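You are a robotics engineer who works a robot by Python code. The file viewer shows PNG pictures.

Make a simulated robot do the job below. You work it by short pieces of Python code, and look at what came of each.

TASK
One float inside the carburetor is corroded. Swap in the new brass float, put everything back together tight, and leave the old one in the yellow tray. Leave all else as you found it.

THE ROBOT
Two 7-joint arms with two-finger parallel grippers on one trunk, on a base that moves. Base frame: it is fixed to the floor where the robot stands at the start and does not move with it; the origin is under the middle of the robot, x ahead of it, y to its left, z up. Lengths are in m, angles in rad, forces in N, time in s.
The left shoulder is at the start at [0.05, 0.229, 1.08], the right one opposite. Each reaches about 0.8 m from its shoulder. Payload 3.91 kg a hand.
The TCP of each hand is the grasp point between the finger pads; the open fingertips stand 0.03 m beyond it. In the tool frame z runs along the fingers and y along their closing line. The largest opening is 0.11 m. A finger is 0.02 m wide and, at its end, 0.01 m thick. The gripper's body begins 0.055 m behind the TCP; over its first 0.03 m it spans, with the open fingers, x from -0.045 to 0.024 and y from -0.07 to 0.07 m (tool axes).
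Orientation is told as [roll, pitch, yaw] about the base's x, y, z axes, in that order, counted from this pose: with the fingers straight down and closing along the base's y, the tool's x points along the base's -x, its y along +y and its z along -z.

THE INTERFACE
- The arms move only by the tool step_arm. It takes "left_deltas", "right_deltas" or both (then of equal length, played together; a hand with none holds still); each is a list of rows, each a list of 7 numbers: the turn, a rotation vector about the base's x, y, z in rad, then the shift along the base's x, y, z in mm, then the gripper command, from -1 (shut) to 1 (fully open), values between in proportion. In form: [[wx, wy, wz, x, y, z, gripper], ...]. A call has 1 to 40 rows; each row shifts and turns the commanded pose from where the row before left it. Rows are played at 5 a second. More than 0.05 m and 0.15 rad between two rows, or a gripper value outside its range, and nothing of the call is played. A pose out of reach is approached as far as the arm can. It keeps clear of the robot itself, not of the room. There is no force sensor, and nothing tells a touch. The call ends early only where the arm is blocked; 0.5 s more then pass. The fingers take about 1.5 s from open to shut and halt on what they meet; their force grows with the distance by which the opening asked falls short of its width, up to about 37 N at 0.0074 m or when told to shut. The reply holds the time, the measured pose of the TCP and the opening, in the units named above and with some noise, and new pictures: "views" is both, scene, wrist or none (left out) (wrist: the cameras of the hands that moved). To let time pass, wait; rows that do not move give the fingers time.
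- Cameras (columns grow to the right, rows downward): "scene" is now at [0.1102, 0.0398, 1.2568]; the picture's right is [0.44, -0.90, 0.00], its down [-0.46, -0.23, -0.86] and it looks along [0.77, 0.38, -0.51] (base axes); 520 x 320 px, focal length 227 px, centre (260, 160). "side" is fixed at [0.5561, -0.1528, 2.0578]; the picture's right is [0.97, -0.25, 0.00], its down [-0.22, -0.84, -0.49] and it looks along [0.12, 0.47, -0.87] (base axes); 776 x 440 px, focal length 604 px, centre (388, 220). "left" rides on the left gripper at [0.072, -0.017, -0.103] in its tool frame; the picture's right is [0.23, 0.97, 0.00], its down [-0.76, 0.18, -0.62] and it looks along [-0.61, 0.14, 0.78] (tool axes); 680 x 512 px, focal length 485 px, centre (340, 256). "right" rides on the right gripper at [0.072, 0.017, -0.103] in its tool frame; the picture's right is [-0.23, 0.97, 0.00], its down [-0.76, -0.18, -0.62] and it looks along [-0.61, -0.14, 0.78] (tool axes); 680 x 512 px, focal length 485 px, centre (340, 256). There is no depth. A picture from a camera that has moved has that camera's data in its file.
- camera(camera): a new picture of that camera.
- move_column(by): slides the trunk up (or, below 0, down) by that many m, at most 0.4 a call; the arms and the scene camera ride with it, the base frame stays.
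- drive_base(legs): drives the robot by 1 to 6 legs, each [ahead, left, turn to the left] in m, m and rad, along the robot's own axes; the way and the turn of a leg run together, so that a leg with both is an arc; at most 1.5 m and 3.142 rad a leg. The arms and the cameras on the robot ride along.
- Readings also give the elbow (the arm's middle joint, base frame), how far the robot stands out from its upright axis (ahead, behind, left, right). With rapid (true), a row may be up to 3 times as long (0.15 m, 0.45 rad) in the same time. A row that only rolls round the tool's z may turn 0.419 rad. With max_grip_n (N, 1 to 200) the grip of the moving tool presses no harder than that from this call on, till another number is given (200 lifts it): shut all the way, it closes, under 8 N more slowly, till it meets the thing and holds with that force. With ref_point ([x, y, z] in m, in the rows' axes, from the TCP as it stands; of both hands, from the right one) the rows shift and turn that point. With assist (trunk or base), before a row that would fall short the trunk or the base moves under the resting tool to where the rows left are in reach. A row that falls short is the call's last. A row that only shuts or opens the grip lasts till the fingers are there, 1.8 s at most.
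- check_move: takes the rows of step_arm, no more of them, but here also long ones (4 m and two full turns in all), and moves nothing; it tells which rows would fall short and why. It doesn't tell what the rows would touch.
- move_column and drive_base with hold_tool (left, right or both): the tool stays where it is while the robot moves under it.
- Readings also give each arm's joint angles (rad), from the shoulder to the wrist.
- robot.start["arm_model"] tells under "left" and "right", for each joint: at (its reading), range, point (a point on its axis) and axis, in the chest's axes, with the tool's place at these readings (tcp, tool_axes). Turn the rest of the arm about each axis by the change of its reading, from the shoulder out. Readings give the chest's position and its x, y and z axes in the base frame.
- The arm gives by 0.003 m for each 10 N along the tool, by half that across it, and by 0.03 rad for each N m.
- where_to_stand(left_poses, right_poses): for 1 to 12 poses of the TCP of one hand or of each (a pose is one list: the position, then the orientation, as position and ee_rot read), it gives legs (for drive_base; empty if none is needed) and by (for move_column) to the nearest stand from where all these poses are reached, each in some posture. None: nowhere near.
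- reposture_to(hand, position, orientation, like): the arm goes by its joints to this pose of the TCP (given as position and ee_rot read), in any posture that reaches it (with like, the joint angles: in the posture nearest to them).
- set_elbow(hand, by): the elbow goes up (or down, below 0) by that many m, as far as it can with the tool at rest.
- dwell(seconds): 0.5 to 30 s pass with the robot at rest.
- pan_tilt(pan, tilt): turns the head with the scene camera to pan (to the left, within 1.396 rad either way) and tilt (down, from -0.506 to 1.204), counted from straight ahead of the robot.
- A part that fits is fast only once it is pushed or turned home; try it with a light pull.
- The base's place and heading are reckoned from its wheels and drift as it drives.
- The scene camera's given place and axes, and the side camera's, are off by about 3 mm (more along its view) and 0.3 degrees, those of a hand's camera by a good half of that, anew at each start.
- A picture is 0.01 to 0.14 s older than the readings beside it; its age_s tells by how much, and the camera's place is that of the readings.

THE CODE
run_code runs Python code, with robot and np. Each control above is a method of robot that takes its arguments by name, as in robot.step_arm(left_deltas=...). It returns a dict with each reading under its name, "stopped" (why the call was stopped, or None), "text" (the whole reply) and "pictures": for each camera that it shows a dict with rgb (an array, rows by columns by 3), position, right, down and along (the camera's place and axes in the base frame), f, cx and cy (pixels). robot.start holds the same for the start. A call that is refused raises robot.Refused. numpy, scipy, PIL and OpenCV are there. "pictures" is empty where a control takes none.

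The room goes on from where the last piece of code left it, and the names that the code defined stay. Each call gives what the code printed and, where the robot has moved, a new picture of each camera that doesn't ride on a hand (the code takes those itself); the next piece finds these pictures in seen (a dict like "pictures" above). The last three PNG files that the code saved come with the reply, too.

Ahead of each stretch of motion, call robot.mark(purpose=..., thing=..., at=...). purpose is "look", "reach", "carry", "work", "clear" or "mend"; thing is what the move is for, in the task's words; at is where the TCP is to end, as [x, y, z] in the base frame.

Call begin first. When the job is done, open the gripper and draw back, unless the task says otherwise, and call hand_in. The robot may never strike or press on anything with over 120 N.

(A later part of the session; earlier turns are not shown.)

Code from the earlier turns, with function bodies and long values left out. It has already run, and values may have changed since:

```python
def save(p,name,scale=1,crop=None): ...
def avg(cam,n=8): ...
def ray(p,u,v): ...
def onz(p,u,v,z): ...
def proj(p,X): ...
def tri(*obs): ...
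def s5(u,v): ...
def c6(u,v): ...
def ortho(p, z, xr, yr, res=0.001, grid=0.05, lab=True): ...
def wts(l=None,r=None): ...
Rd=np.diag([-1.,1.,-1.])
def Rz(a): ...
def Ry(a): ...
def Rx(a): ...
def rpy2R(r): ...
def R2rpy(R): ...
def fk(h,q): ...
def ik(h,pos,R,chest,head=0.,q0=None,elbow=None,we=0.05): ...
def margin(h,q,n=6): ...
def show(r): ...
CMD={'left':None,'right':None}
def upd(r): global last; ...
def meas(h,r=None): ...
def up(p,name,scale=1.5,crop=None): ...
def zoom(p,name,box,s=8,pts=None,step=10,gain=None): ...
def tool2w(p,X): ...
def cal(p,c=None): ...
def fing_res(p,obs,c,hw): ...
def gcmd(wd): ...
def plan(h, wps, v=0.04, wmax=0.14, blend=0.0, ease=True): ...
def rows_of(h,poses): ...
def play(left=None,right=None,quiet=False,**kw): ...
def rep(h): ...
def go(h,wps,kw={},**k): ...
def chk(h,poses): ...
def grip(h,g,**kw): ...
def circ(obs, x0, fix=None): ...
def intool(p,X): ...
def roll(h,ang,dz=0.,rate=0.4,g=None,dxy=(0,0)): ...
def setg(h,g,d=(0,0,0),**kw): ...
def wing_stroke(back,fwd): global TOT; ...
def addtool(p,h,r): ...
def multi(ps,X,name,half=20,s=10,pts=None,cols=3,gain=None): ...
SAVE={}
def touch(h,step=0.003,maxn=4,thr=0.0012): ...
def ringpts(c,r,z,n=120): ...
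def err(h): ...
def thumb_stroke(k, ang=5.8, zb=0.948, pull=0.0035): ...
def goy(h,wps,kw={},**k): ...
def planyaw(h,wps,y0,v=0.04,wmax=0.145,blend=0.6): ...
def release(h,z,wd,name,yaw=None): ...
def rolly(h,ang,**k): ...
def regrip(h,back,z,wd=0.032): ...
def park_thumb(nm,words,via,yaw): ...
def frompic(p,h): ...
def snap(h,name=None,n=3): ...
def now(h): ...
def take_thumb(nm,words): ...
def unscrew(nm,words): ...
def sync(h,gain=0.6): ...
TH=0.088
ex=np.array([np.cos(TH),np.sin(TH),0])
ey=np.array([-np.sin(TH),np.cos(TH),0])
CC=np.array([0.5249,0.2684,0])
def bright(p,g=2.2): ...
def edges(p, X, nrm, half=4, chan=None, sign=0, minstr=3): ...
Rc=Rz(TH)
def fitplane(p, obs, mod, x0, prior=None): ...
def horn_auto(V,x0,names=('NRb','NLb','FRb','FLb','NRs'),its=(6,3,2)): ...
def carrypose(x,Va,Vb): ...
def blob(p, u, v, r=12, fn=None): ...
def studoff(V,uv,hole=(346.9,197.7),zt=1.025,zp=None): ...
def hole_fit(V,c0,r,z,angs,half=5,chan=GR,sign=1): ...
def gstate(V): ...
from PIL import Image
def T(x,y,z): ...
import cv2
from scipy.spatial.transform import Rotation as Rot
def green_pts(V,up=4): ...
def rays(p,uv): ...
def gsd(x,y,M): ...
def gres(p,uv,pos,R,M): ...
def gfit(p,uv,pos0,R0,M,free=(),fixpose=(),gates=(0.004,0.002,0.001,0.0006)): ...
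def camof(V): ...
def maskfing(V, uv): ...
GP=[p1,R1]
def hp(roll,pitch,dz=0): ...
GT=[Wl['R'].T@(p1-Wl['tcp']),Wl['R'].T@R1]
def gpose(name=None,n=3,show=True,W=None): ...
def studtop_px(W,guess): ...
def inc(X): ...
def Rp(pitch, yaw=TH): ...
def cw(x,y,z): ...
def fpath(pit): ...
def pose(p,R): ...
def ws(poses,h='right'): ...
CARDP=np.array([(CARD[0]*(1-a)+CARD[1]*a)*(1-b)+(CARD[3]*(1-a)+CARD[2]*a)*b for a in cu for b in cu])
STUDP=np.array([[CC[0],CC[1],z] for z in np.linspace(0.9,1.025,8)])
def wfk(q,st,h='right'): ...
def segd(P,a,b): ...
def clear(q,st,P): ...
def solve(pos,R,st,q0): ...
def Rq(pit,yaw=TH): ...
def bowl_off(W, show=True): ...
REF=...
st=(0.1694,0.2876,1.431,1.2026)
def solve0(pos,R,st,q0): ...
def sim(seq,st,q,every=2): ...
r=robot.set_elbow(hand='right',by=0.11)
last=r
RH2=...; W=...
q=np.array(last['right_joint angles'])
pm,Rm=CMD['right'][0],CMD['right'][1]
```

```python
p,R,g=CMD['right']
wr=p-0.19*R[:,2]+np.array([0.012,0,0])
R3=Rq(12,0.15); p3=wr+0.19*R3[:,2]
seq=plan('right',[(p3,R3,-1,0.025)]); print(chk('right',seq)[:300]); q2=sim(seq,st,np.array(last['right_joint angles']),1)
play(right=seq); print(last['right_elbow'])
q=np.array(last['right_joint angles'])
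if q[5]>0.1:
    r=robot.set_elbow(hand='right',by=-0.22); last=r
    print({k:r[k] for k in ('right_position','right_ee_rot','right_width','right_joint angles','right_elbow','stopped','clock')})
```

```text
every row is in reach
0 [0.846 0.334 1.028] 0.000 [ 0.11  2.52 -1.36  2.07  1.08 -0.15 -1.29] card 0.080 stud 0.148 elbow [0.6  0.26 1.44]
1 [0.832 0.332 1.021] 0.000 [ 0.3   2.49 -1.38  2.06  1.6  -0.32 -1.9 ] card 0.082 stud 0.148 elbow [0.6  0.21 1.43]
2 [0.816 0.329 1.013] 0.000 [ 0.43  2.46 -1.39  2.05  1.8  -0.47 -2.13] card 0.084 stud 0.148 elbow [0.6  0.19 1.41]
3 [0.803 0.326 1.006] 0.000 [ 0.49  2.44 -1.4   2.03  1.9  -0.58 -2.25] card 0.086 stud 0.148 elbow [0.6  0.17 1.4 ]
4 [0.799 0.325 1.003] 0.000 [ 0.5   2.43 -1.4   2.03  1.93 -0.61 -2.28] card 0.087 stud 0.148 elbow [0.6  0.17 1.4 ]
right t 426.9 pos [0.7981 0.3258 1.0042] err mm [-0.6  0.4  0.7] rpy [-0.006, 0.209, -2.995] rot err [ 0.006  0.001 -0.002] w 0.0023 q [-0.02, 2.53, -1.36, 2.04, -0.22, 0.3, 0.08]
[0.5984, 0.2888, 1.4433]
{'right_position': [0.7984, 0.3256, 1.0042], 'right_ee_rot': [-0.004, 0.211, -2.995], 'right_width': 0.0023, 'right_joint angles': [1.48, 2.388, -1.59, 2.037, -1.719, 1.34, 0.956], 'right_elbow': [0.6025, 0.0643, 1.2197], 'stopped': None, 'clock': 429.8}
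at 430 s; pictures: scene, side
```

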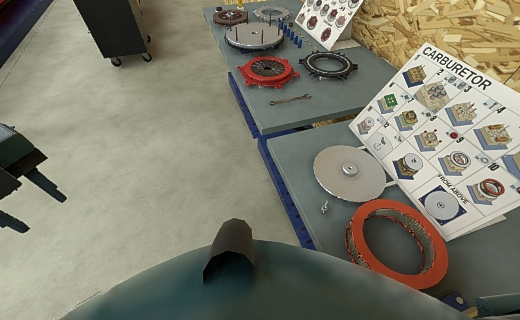

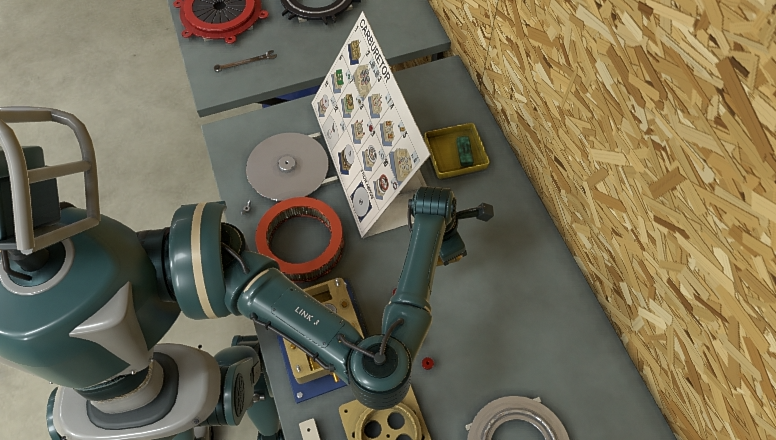

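```python
robot.mark(purpose='carry',thing='new brass float',at=[0.507,0.331,0.922])
r=robot.drive_base(legs=[[0,0,-1.31]],hold_tool='right'); last=r
print(r['text'])
```

```text
clock: 440.7
left_position: [0.4208, 0.6362, 1.0581]
left_ee_rot: [-0.001, -0.003, -2.023]
left_width: 0.0459
left_joint angles: [1.45, 1.456, -1.25, 2.381, -1.433, 1.719, 1.906]
left_elbow: [0.1965, 0.8318, 1.2022]
right_position: [0.7968, 0.3404, 1.004]
right_ee_rot: [-0.007, 0.211, -2.964]
right_width: 0.0023
right_joint angles: [1.51, 0.093, -1.484, 0.876, -1.812, 1.436, 0.756]
right_elbow: [0.5618, 0.1068, 1.1888]
trunk travel left (down, up): [-0.422, 0.081]
robot x, y, heading: [0.1717, 0.2886, 0.139]
stands out: [0.702, 0.295, 0.598, 0.304]
chest position: [0.171, 0.2878, 1.2024]
chest axes: [[0.9894, 0.145, 0.0], [-0.145, 0.9894, 0.0], [0.0, 0.0, 1.0]]
head pan, tilt: [-0.099, 0.878]
at 441 s; pictures: scene, side
```

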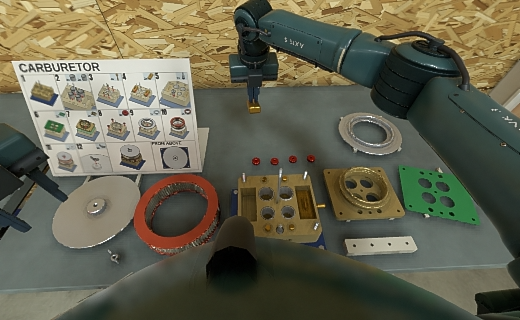

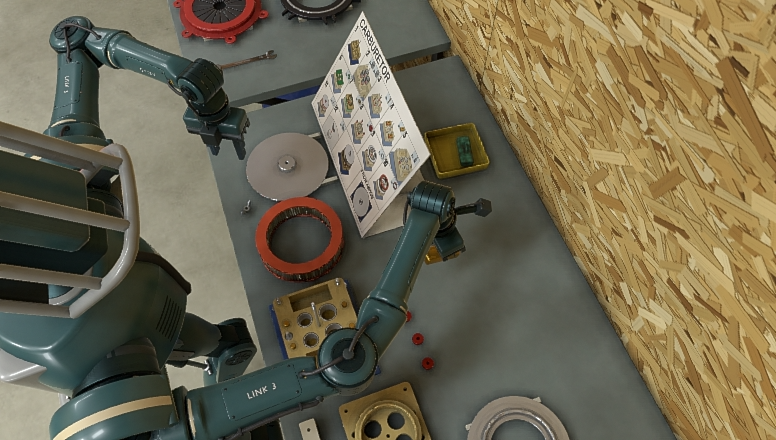

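```python
C=avg('scene',8); C0=REF['scene']
def orth(p,z,x0=0.40,x1=1.0,y0=-0.28,y1=0.85,res=0.001):
    xs=np.arange(x0,x1,res); ys=np.arange(y0,y1,res)
    X,Y=np.meshgrid(xs,ys); D=np.stack([X,Y,np.full_like(X,z)],-1)-np.array(p['position'])
    zz=D@np.array(p['along']); u=p['cx']+p['f']*(D@np.array(p['right']))/zz; v=p['cy']+p['f']*(D@np.array(p['down']))/zz
    return cv2.remap(p['rgb'].astype(np.float32),u.astype(np.float32),v.astype(np.float32),cv2.INTER_CUBIC)
pts={'lid':(0.53,0.715,0.85,55),'wing':(0.415,0.62,0.83,25),'filter':(0.52,0.50,0.86,80),'nuts':(0.712,0.24,0.83,45),'horn':(0.607,0.041,0.85,70),'gasket':(0.619,-0.162,0.83,60),'ring':(0.843,-0.042,0.83,70),'block':(0.47,0.03,0.84,40),'carb':(0.54,0.268,0.904,55)}
A=[];B=[]
for k,(x,y,z,h) in pts.items():
    a=orth(C0,z,x-h*1e-3,x+h*1e-3,y-h*1e-3,y+h*1e-3); b=orth(C,z,x-h*1e-3,x+h*1e-3,y-h*1e-3,y+h*1e-3)
    ga=cv2.cvtColor(a,cv2.COLOR_RGB2GRAY); gb=cv2.cvtColor(b,cv2.COLOR_RGB2GRAY)
    M=np.eye(2,3,dtype=np.float32)
    try:
        cc,M=cv2.findTransformECC(ga,gb,M,cv2.MOTION_TRANSLATION,(3,100,1e-5),None,5)
        print(k,round(cc,3),np.round(M[:,2],2))
        if cc>0.9: A.append([x,y]);B.append([x+M[0,2]*1e-3,y+M[1,2]*1e-3])
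    except Exception as e_: print(k,'fail')
A=np.array(A);B=np.array(B)
def rig(A,B):
    a,b=A-A.mean(0),B-B.mean(0); th=np.arctan2((a[:,0]*b[:,1]-a[:,1]*b[:,0]).sum(),(a*b).sum())
    R=Rz(th)[:2,:2]; t=B.mean(0)-R@A.mean(0); return th,t,(A@R.T+t-B)*1e3
th,t,res=rig(A,B); print(th,t,np.round(res,2)); print('at carb',(Rz(th)[:2,:2]@CC[:2]+t-CC[:2])*1e3)
```

```text
lid 0.921 [-2.79  2.14]
wing 0.86 [-2.39  1.96]
filter 0.855 [-2.03  2.61]
nuts 0.871 [0.31 2.24]
horn 0.941 [1.63 3.27]
gasket 0.957 [3.13 3.3 ]
ring 0.919 [2.34 4.59]
block 0.987 [1.74 2.36]
carb 0.936 [-0.1   2.64]
0.006762323023931123 [ 0.002 -0.001] [[-0.1   0.42]
 [ 0.04 -0.18]
 [-0.09 -0.12]
 [-0.11  0.1 ]
 [ 0.02 -0.2 ]
 [ 0.24 -0.01]]
at carb [0.1378 2.5284]
at 441 s; pictures: none, as the robot has not moved
```

```python
CC0=CC.copy(); TH0=TH; Rc0=Rc.copy()
def setframe(dth,dxy):
    global CC,TH,Rc,ex,ey,DTH,DXY
    DTH=dth; DXY=np.array(dxy)
    CC=CC0+np.r_[dxy,0]; TH=TH0+dth; Rc=Rz(TH); ex=Rc[:,0].copy(); ey=Rc[:,1].copy()
def tw(p):
    p=np.array(p,float); 
    if len(p)==2: return tw(np.r_[p,0])[:2]
    return CC+Rz(DTH)@(p-CC0)
def Rw(R): return Rz(DTH)@R
setframe(0.006,[0.0001,0.0025])
W=snap('right','n_back',3)
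CMD['right']=[(np.array(last['right_position'])+W['tcp'])/2,W['R'].copy(),-1]
CMD['left']=[np.array(last['left_position']),rpy2R(last['left_ee_rot']),CMD['left'][2]]
zoom(W,'b.png',(270,55,400,325),4,gain=1.2)
Rf=Rq(33,TH); pg=cw(0.0058,0.0625,0.8958)-0.031*Rf[:,2]
wps=[(np.array([0.66,0.345,1.03]),Rq(20,0.12),-1,0.035),(pg+np.array([0.035,0.004,0.095]),Rq(30,TH),-1,0.03),(pg+np.array([0.002,0,0.065]),Rf,-1,0.015),(pg+np.array([0,0,0.042]),Rf,-1,0.01)]
seq=plan('right',wps,blend=0.8); t=chk('right',seq+[[pg,Rf,-1]]); print(t[:300])
if t.startswith('every'):
    play(right=seq)
    W=snap('right','n_over',4); off,tp,outs=bowl_off(W)
    Image.fromarray(np.clip(W['rgb']*1.1,0,255).astype(np.uint8)).resize((1360,1024),Image.LANCZOS).save('a.png')
```

```text
every row is in reach
right t 444.1 pos [0.5088 0.3315 0.9616] err mm [ 0.7 -0.6 -2.2] rpy [0.0, 0.572, -3.046] rot err [-0.     0.004  0.002] w 0.0023 q [1.47, 0.21, -1.8, 2.22, -2.3, 1.73, 2.09]
circles [[23.8, 21.8, 23.4, 22.0, 17.7], [-23.8, 21.8, -23.9, 22.0, 15.0], [23.8, -21.8, 23.6, -21.2, 18.0]] 
 off [-0.23  0.34] tip in carb [  5.5  61.3 937. ] w 0.0023
at 444 s; pictures: scene, side, b.png, a.png
```

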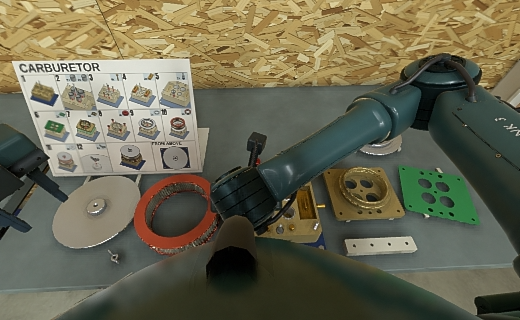

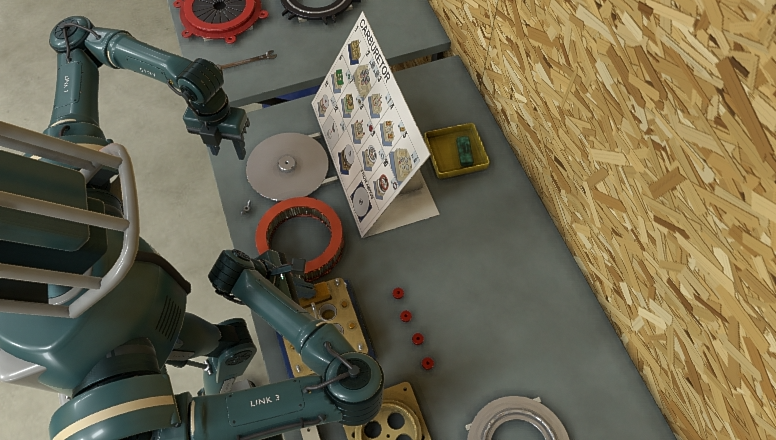

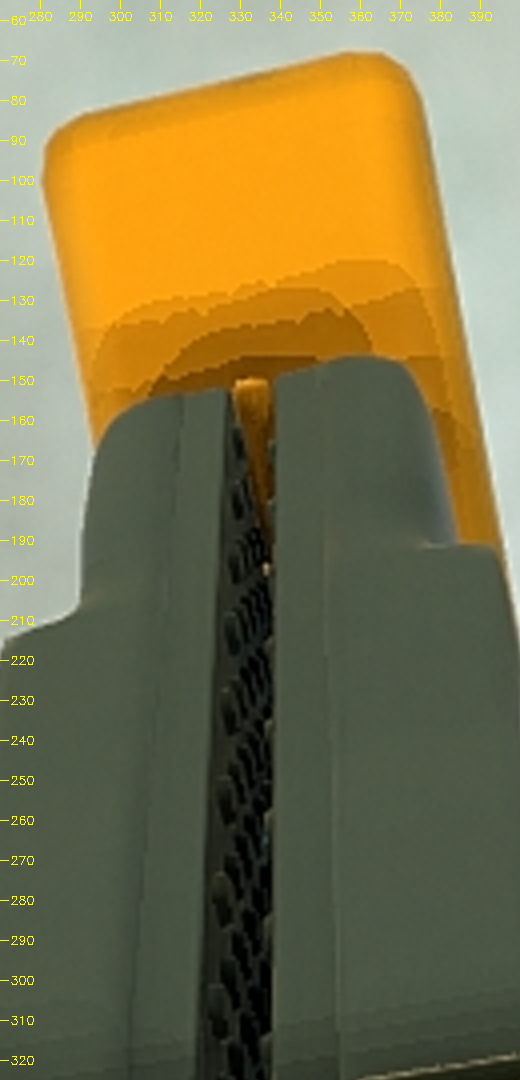

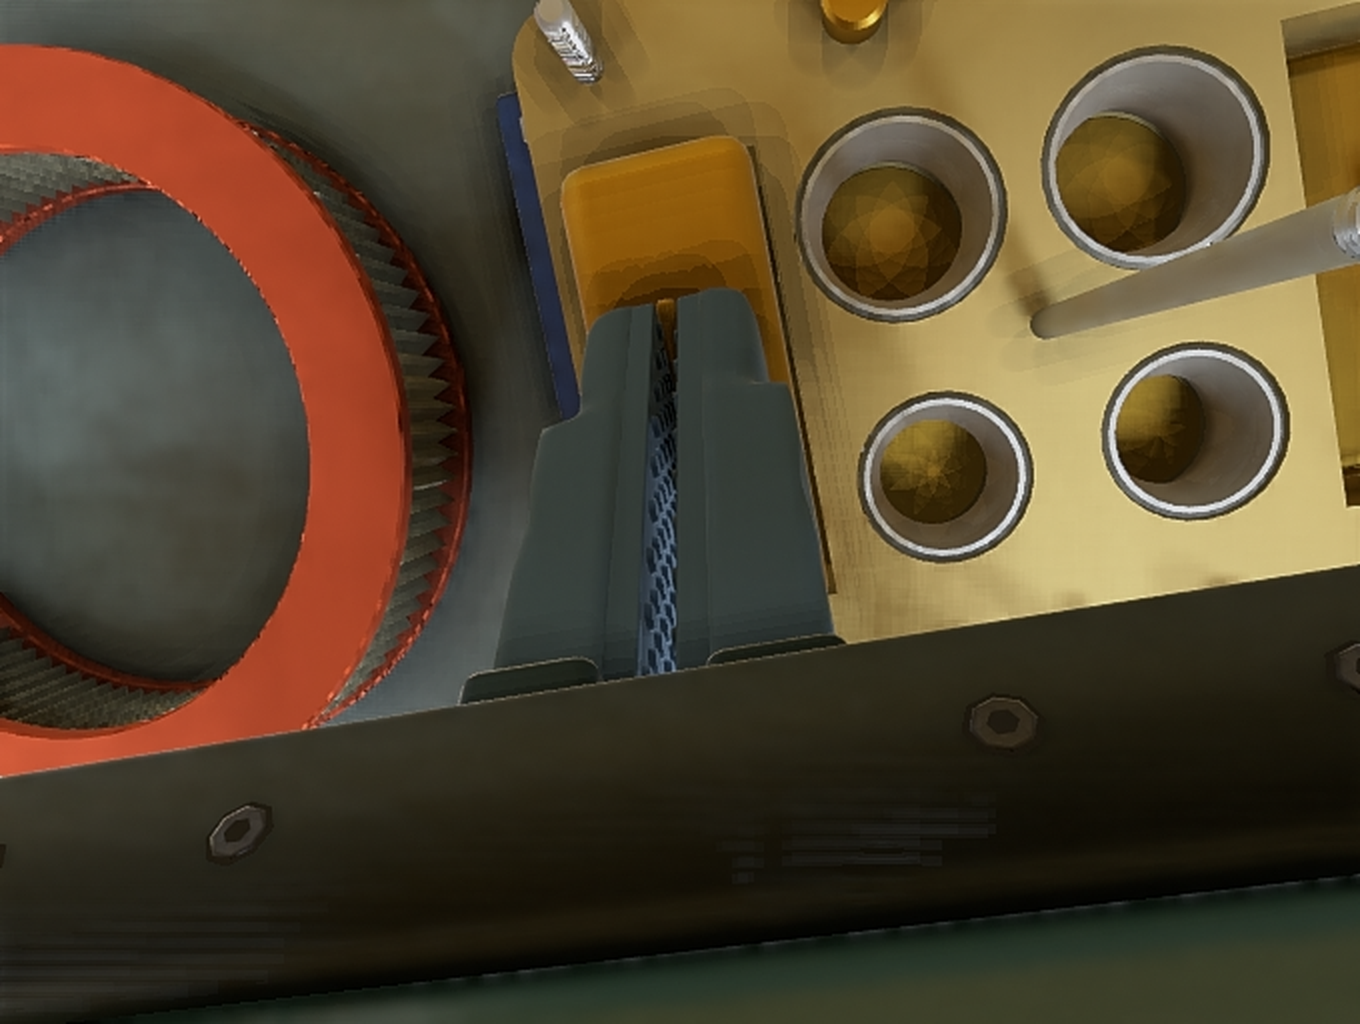

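```python
def float_in_carb(W,off):
    c=cal(W); z=(W['tcp']+0.031*W['R'][:,2])[2]-0.0098
    P=[inc(onz(c,u,v,z))[:2]-off for u,v in ((325,73.6),(283,110),(292,160),(377.5,90),(393,180))]
    xc=P[0][0]-0.0395; yc=((P[1][1]+P[2][1])/2+(P[3][1]+P[4][1])/2)/2
    print('far end',np.round(P[0]*1e3,1),'left',np.round(P[1]*1e3,1),np.round(P[2]*1e3,1),'right',np.round(P[3]*1e3,1),np.round(P[4]*1e3,1),'centre',round(xc*1e3,1),round(yc*1e3,1))
    return xc,yc
xc,yc=float_in_carb(W,off)
c=cal(W); print('bowl corners',[np.round((inc(onz(c,u/2-.25,v/2-.25,0.904))[:2]-off)*1e3,1) for u,v in ((755,147),(835,593),(1281,21),(1347,506))])
p,R,g=CMD['right']
d=Rc@np.array([0.0-xc,0.0622-tp[1],0])+np.array([0,0,-0.007])
go('right',[(p+d,R,-1,0.003)])
W=snap('right','n_rim',3); off,tp,outs=bowl_off(W); xc,yc=float_in_carb(W,off)
zoom(W,'a.png',(250,30,450,330),3,gain=1.3)
```

```text
far end [39.  60.9] left [30.9 76.6] [14.7 76.9] right [30.4 45.6] [ 1.8 45.8] centre -0.5 61.2
bowl corners [array([41.4, 44.7]), array([-41.5,  44.8]), array([ 42. , -44.7]), array([-41., -45.])]
right t 445.2 pos [0.5087 0.333  0.9569] err mm [ 0.2 -0.   0.1] rpy [0.002, 0.572, -3.046] rot err [-0.002  0.004  0.001] w 0.0023 q [1.46, 0.2, -1.81, 2.22, -2.31, 1.72, 2.09]
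circles [[23.8, 21.8, 22.8, 22.6, 17.6], [-23.8, 21.8, -24.1, 22.7, 14.9], [23.8, -21.8, 23.1, -20.3, 17.9]] 
 off [-0.69  1.06] tip in carb [  5.7  61.9 929.9] w 0.0023
far end [39.2 61.4] left [31.1 77.1] [14.8 77.4] right [30.6 46. ] [ 1.9 46.3] centre -0.3 61.7
at 445 s; pictures: scene, side, a.png
```

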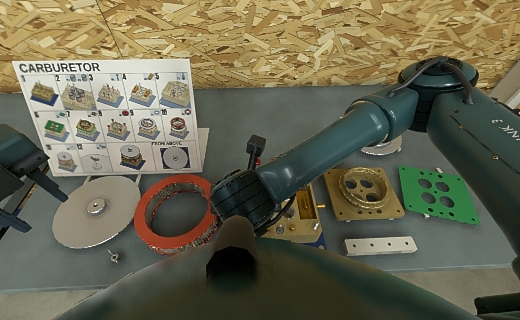

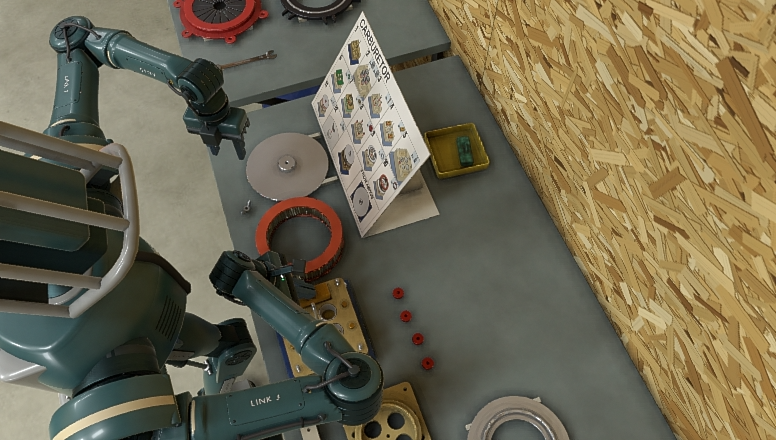

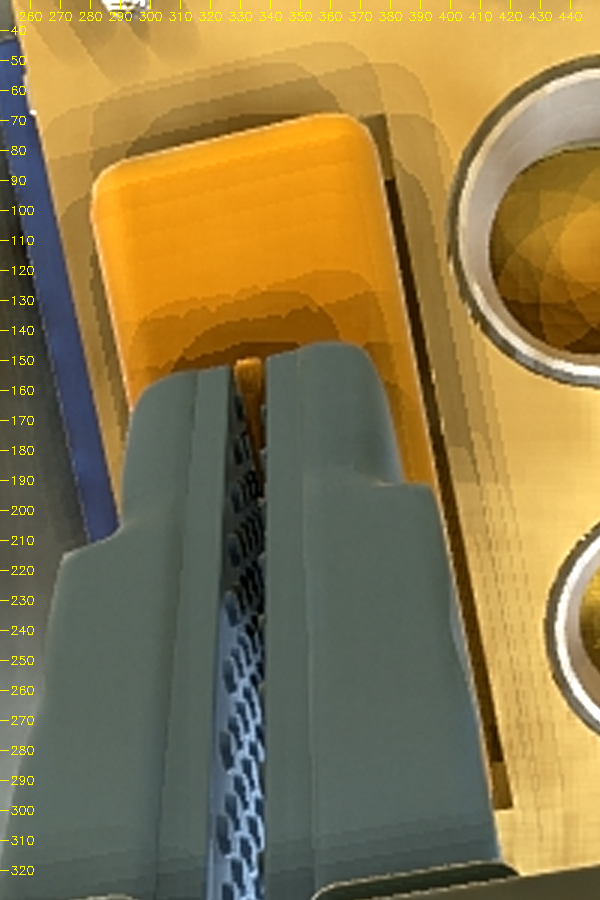

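```python
p,R,g=CMD['right']
go('right',[(p+Rc@np.array([0.0002,0.0005,-0.010]),R,-1,0.004)])
W=snap('right','n_half',2); off,tp,outs=bowl_off(W)
if tp[2]<0.9225:
    p,R,g=CMD['right']
    go('right',[(p+Rc@np.array([0.0058-tp[0],0.0624-tp[1],0])*0.6+np.array([0,0,0.8962-tp[2]]),R,-1,0.005)])
    W=snap('right','n_seat',3); off,tp,outs=bowl_off(W); float_in_carb(W,off)
zoom(W,'a.png',(250,30,450,330),3,gain=1.6)
```

```text
right t 446.3 pos [0.509  0.3324 0.9473] err mm [ 0.4 -1.1  0.5] rpy [0.002, 0.572, -3.046] rot err [-0.002  0.004  0.001] w 0.0023 q [1.44, 0.2, -1.83, 2.2, -2.34, 1.71, 2.1]
circles [[23.8, 21.8, 23.5, 21.4, 17.9], [-23.8, 21.8, -23.9, 21.4, 15.0], [23.8, -21.8, 23.8, -21.9, 18.1]] 
 off [-0.14 -0.28] tip in carb [  6.1  62.2 921.9] w 0.0023
right t 447.9 pos [0.5076 0.333  0.9207] err mm [-0.8 -0.6 -0.4] rpy [0.002, 0.574, -3.048] rot err [-0.002  0.002 -0.001] w 0.0023 q [1.41, 0.19, -1.9, 2.17, -2.4, 1.67, 2.12]
circles [[23.8, 21.8, 23.7, 22.5, 17.8], [-23.8, 21.8, -23.9, 22.1, 15.2]] 
 off [-0.11  0.46] tip in carb [  6.1  62.9 896. ] w 0.0023
far end [39.7 62.4] left [31.5 78.1] [15.3 78.5] right [31.  47.1] [ 2.4 47.4] centre 0.2 62.8
at 448 s; pictures: scene, side, a.png
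```

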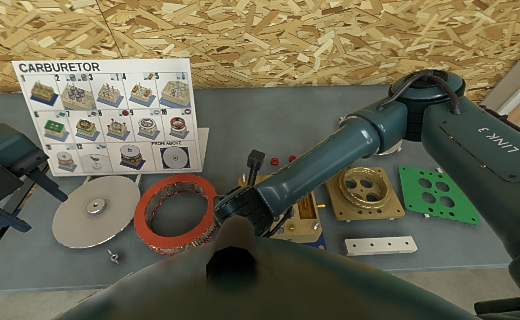

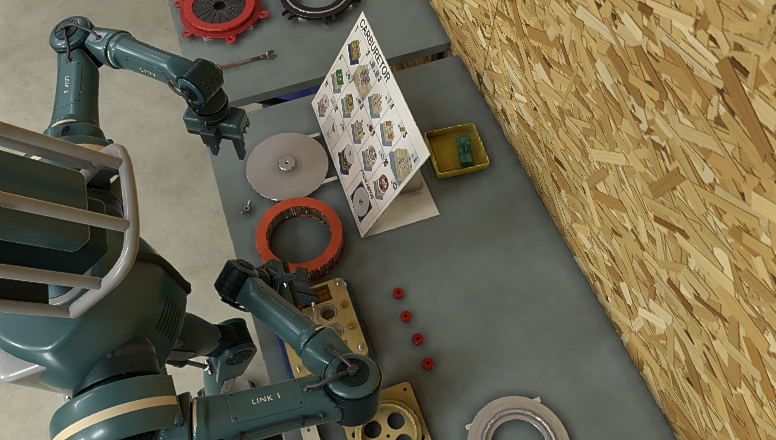

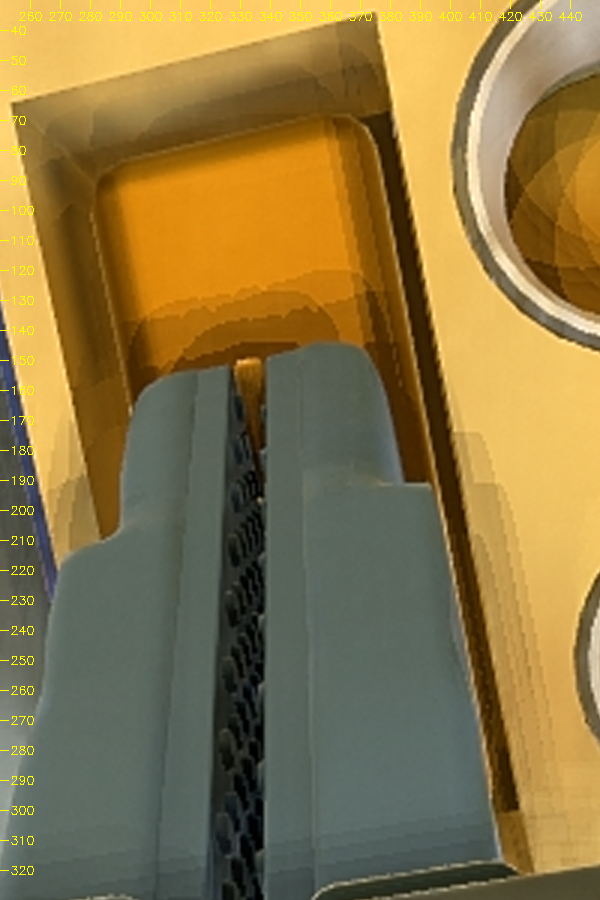

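```python
robot.mark(purpose='work',thing='new brass float',at=[0.508,0.333,0.92])
play(right=setg('right',-1,d=(0,0,-0.002))+setg('right',-1,d=(0,0,-0.002)))
W=snap('right','n_push',2); off,tp,outs=bowl_off(W)
robot.mark(purpose='clear',thing='new brass float',at=[0.508,0.333,0.955])
p,R,g=CMD['right']
play(right=setg('right',gcmd(0.010)),quiet=True)
go('right',[(p+np.array([0,0,0.035]),R,gcmd(0.010),0.009)])
W=snap('right','n_done',4); off,tp,outs=bowl_off(W); c=cal(W)
Image.fromarray(np.clip(W['rgb']*1.2,0,255).astype(np.uint8)).resize((1360,1024),Image.LANCZOS).save('a.png')
```

```text
right t 448.3 pos [0.5074 0.333  0.9205] err mm [-1.  -0.6  1.4] rpy [0.001, 0.575, -3.047] rot err [-0.001  0.001  0.   ] w 0.0023 q [1.41, 0.19, -1.9, 2.17, -2.4, 1.67, 2.12]
circles [[23.8, 21.8, 24.4, 22.4, 17.8], [-23.8, 21.8, -23.3, 21.9, 15.3]] 
 off [0.58 0.38] tip in carb [  6.   62.9 896.1] w 0.0023
right t 450.4 pos [0.5077 0.334  0.9537] err mm [-0.7  0.4 -0.4] rpy [0.0, 0.576, -3.048] rot err [ 0. -0. -0.] w 0.0099 q [1.46, 0.2, -1.82, 2.21, -2.32, 1.72, 2.1]
circles [[23.8, 21.8, 23.5, 22.2, 17.8], [-23.8, 21.8, -23.8, 22.3, 15.0], [23.8, -21.8, 23.6, -21.1, 18.0], [-23.8, -21.8, -23.7, -21.3, 15.0]] 
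 off [-0.09  0.53] tip in carb [  5.4  63.2 928.7] w 0.0099
at 450 s; pictures: scene, side, a.png
```

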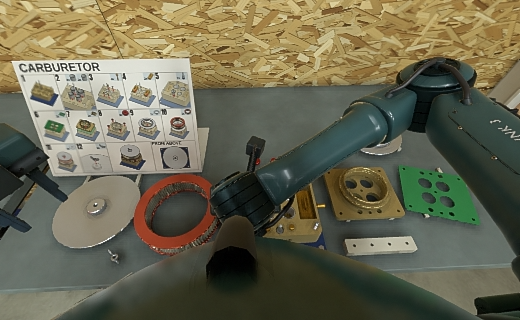

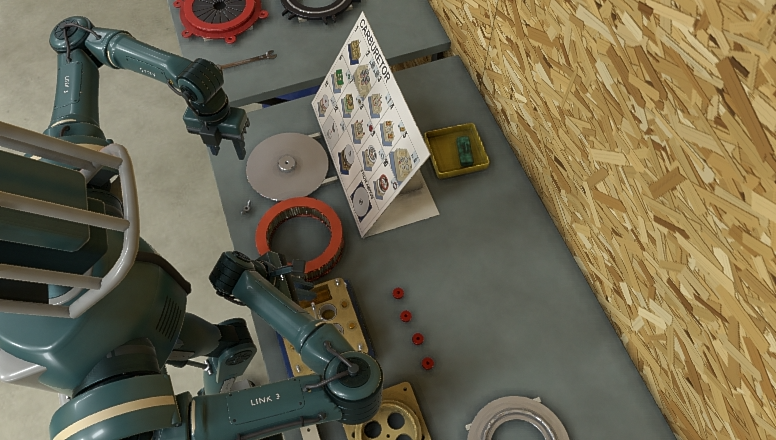

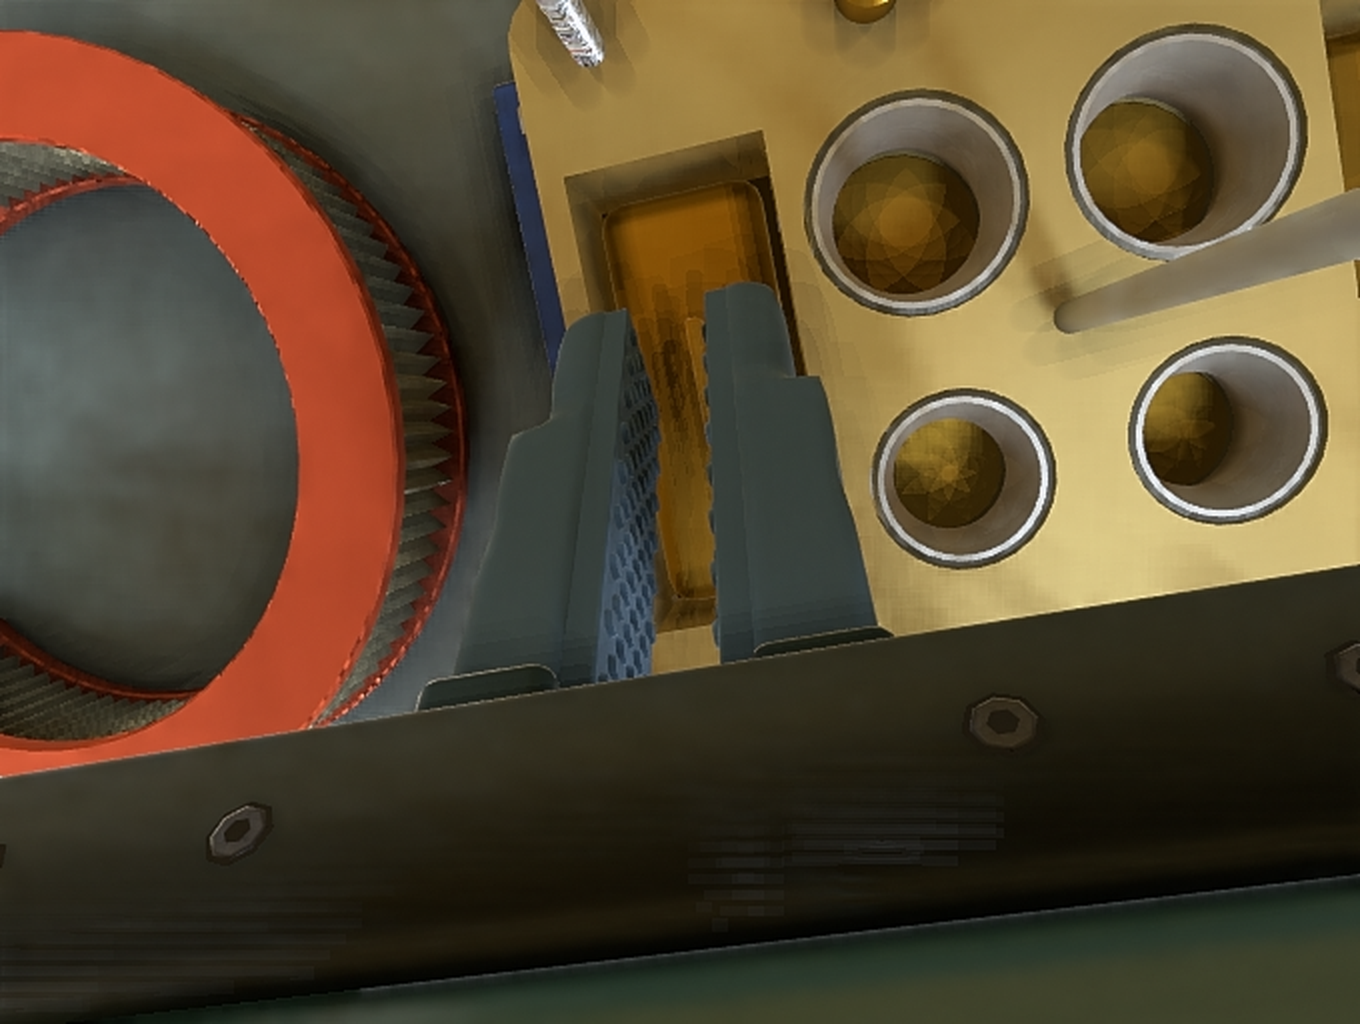

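```python
gy=Rot.from_matrix(Rw(SAVE['gasket']['Rg'])).as_euler('xyz')[2]; gc=tw(SAVE['gasket']['c']); gc[2]=0.8302
RGrel=Ry(np.radians(-4))@Rx(np.radians(0.3))@Rd
TIPrel=np.array([-0.0240,-0.0610,-0.0044])
def ggrasp(gc,Rgl): 
    R=Rgl@RGrel; return gc+Rgl@TIPrel-0.0311*R[:,2],R
pG,RG=ggrasp(gc,Rz(gy)); print(gc,gy,pG)
p,R,g=CMD['right']; g2=gcmd(0.058)
wps=[(p+np.array([0.004,0,0.055]),Rq(24,TH),g,0.025),(np.array([0.54,0.305,1.07]),Rq(6,0.3),g,0.035),(np.array([0.57,0.17,1.068]),Rp(0,-2.1),g,0.045),(pG+np.array([0,0.09,0.115]),Rp(0,-0.9),g2,0.045),(pG+np.array([0,0.01,0.045]),Rz(-0.1)@RG,g2,0.03),(pG+np.array([0,0,0.016]),RG,g2,0.015)]
seq=plan('right',wps,blend=1.0); t=chk('right',seq+[[pG,RG,g2]]); print(len(seq),t[:400])
if t.startswith('every'):
    robot.mark(purpose='reach',thing='gasket',at=[float(x) for x in pG])
    play(right=seq)
    W=snap('right','g2_hover',3)
    GT[:]=[W['R'].T@(gc-W['tcp']),W['R'].T@Rz(gy)]
    W=gpose(W=W); print(GP[0])
    Image.fromarray(np.clip(W['rgb'],0,255).astype(np.uint8)).resize((1360,1024),Image.LANCZOS).save('a.png')
```

```text
[ 0.621  -0.1594  0.8302] -0.20895574194808203 [ 0.5827 -0.2138  0.8568]
27 every row is in reach
right t 456.1 pos [ 0.5805 -0.2138  0.8714] err mm [-2.2  0.  -1.4] rpy [0.005, -0.072, -0.211] rot err [-0.001 -0.002 -0.002] w 0.0581 q [1.07, 1.63, -1.54, 1.65, -1.61, 1.03, -2.75]
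c [  55.4 -437.5  827.9] rot [ -0.46   0.59 -17.27] hand [ -0.29  -4.02 -17.43] e 0.26 796 outer [-27.  -90.8  10.8] inner [-26.8 -32.7  11.7] w 0.0581 err [-2.6 -0.2 -1.8]
[ 0.6212 -0.1595  0.8279]
at 456 s; pictures: scene, side, a.png
```

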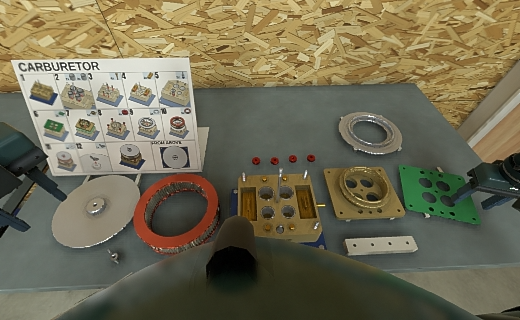

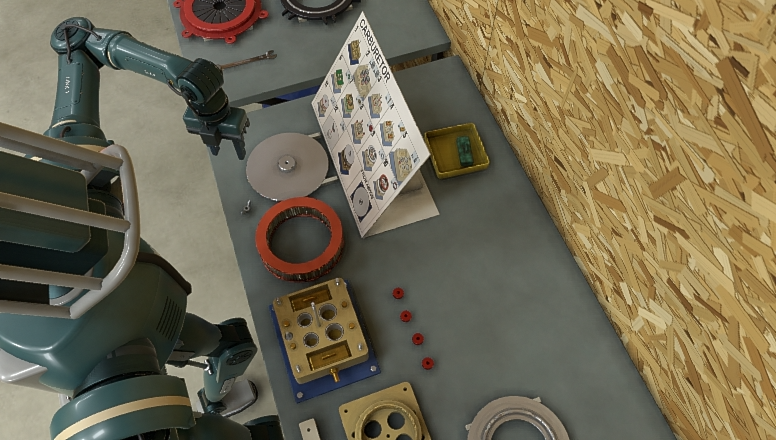

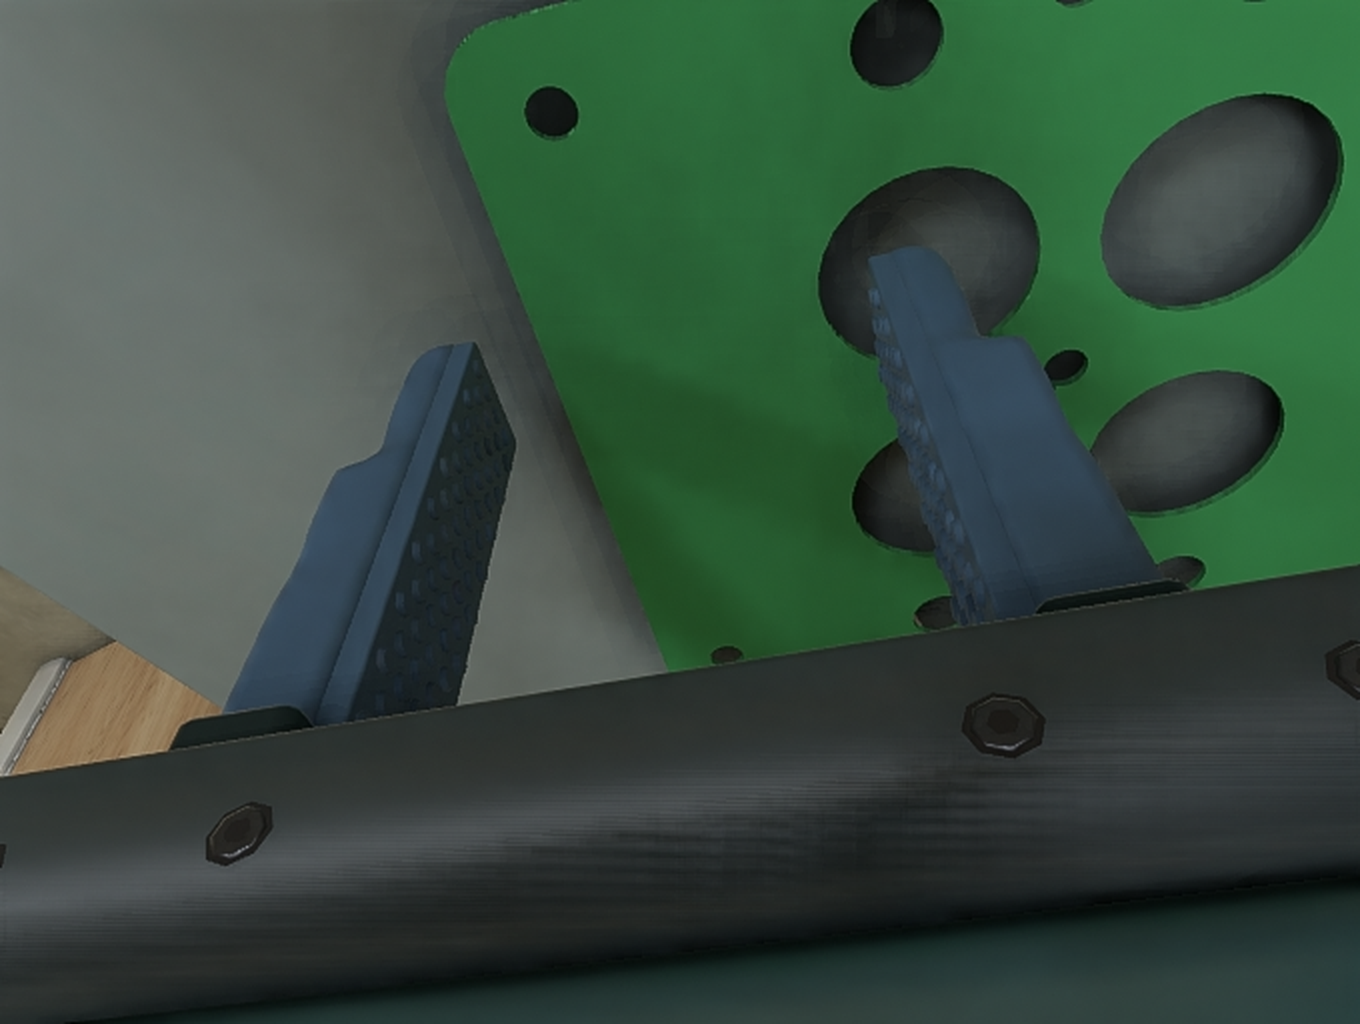

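```python
def tipmid(W): return GP[1].T@(W['tcp']+0.0311*W['R'][:,2]-GP[0])
p,R,g=CMD['right']
d=Rz(gy)@(TIPrel-tipmid(W))
go('right',[(p+d*np.array([1,1,0.5]),R,g,0.006),(p+d,R,g,0.004)])
W=snap('right','g2_in',3); GT[:]=[W['R'].T@(GP[0]-W['tcp']),W['R'].T@GP[1]]; W=gpose(W=W)
tm=tipmid(W)
if abs(tm[0]+0.024)<0.0015 and abs(tm[1]+0.061)<0.002 and -0.0062<tm[2]<-0.003:
    grip('right',-1,max_grip_n=22)
    W=gpose('g2_grip',n=3)
```

```text
right t 457.5 pos [ 0.5861 -0.2136  0.8563] err mm [ 0.4  0.1 -0.9] rpy [0.005, -0.072, -0.212] rot err [-0.001 -0.002 -0.003] w 0.0581 q [1.04, 1.59, -1.55, 1.61, -1.61, 1.0, -2.75]
c [  55.3 -436.7  829.8] rot [ -0.5    0.48 -17.29] hand [ -0.34  -4.11 -17.57] e 0.25 812 outer [-22.  -90.   -4.4] inner [-21.7 -31.9  -3.5] w 0.0581 err [-0.9  0.2  0.5]
at 458 s; pictures: scene, side
```

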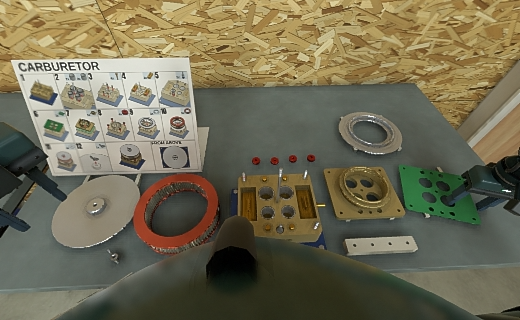

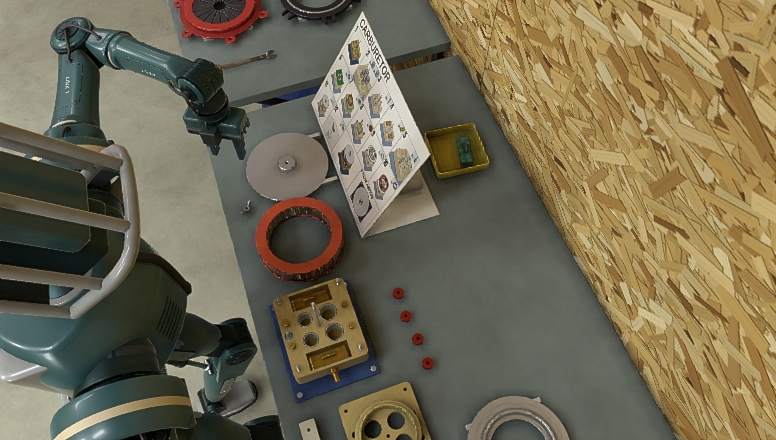

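```python
d=Rz(gy)@np.array([-0.0018,0,-0.0006])
play(right=setg('right',CMD['right'][2],d=tuple(d)),quiet=True)
W=gpose('g2_in2',n=2)
grip('right',-1,max_grip_n=22)
W=gpose('g2_grip',n=3)
```

```text
c [  55.8 -437.2  829.1] rot [ -0.35   0.46 -17.34] hand [ -0.24  -4.16 -17.59] e 0.25 796 outer [-24.  -90.5  -4.4] inner [-23.8 -32.4  -3.6] w 0.0581 err [-0.7 -0.8  0.2]
right t 459.0 pos [ 0.5829 -0.2133  0.8556] err mm [-1.1 -0.  -1. ] rpy [0.003, -0.072, -0.212] rot err [-0.003 -0.002 -0.003] w 0.0483 q [1.04, 1.6, -1.56, 1.62, -1.61, 0.99, -2.74]
c [  56.3 -437.9  829.1] rot [ -0.07   0.47 -17.5 ] hand [ -0.26  -4.16 -17.59] e 0.25 771 outer [-24.4 -85.2  -4. ] inner [-24.3 -36.9  -3.5] w 0.0483 err [-0.7 -0.8  0.1]
at 459 s; pictures: scene, side
```

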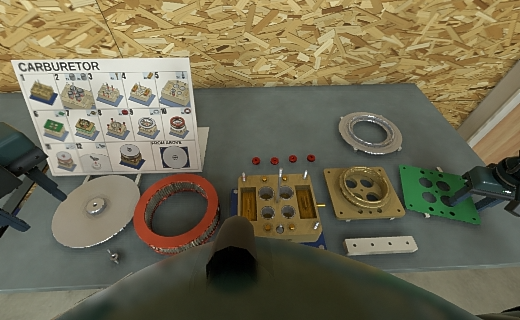

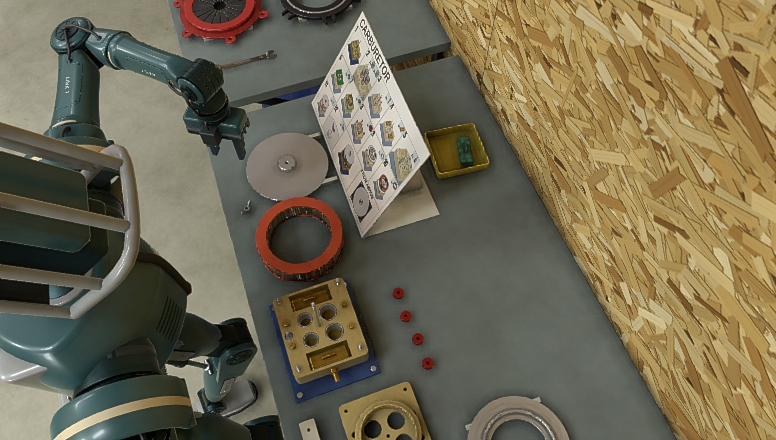

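```python
def g_target(c,Rgl):
    R=Rgl@GT[1].T; return c-R@GT[0],R
p,R,g=CMD['right']
Rcorr=Rc@Ry(np.radians(0.25))
pS,RS=g_target(CC+np.array([0,0,1.0325]),Rcorr)
print(pS,R2rpy(RS))
Rm_=Rz(0.1)@R
wps=[(p+np.array([0,0,0.02]),R,-1,0.008),(p+np.array([-0.01,0.06,0.11]),Rm_,-1,0.03),(pS+np.array([0.03,-0.15,0.018]),RS,-1,0.035),(pS+np.array([0.004,-0.03,0.014]),RS,-1,0.028),(pS+np.array([0,0,0.007]),RS,-1,0.012),(pS,RS,-1,0.004)]
seq=plan('right',wps,blend=0.8); t=chk('right',seq); print(len(seq),t[:400])
low=min((s[0]+s[1]@GT[0])[2] for s in seq if (s[0]+s[1]@GT[0])[1]>0.16); print('lowest over stud',low)
if t.startswith('every') and low>1.031:
    robot.mark(purpose='carry',thing='gasket',at=[float(pS[0]),float(pS[1]),0.936])
    play(right=seq)
    W=gpose('g2_over',n=4)
    Image.fromarray(np.clip(W['rgb']*1.1,0,255).astype(np.uint8)).resize((1360,1024),Image.LANCZOS).save('a.png')
    zoom(W,'b.png',(510,160,590,240),10,gain=1.4)
```

```text
[0.5041 0.2073 1.0599] [ 0.0092 -0.0756  0.0919]
24 every row is in reach
lowest over stud 1.0325
right t 464.3 pos [0.5054 0.2079 1.0584] err mm [ 1.3  0.6 -1.5] rpy [0.01, -0.077, 0.091] rot err [ 0.001 -0.001 -0.001] w 0.0482 q [1.49, 0.74, -1.3, 2.33, -1.54, 1.76, -1.51]
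c [   1.2    0.  1032.8] rot [ 0.37 -0.2   0.07] hand [ 0.52 -4.37 -0.17] e 0.14 828 outer [-24.7 -85.2  -3.2] inner [-24.5 -37.   -3.1] w 0.0482 err [1.  0.1 0.3]
at 464 s; pictures: scene, side, a.png, b.png
```

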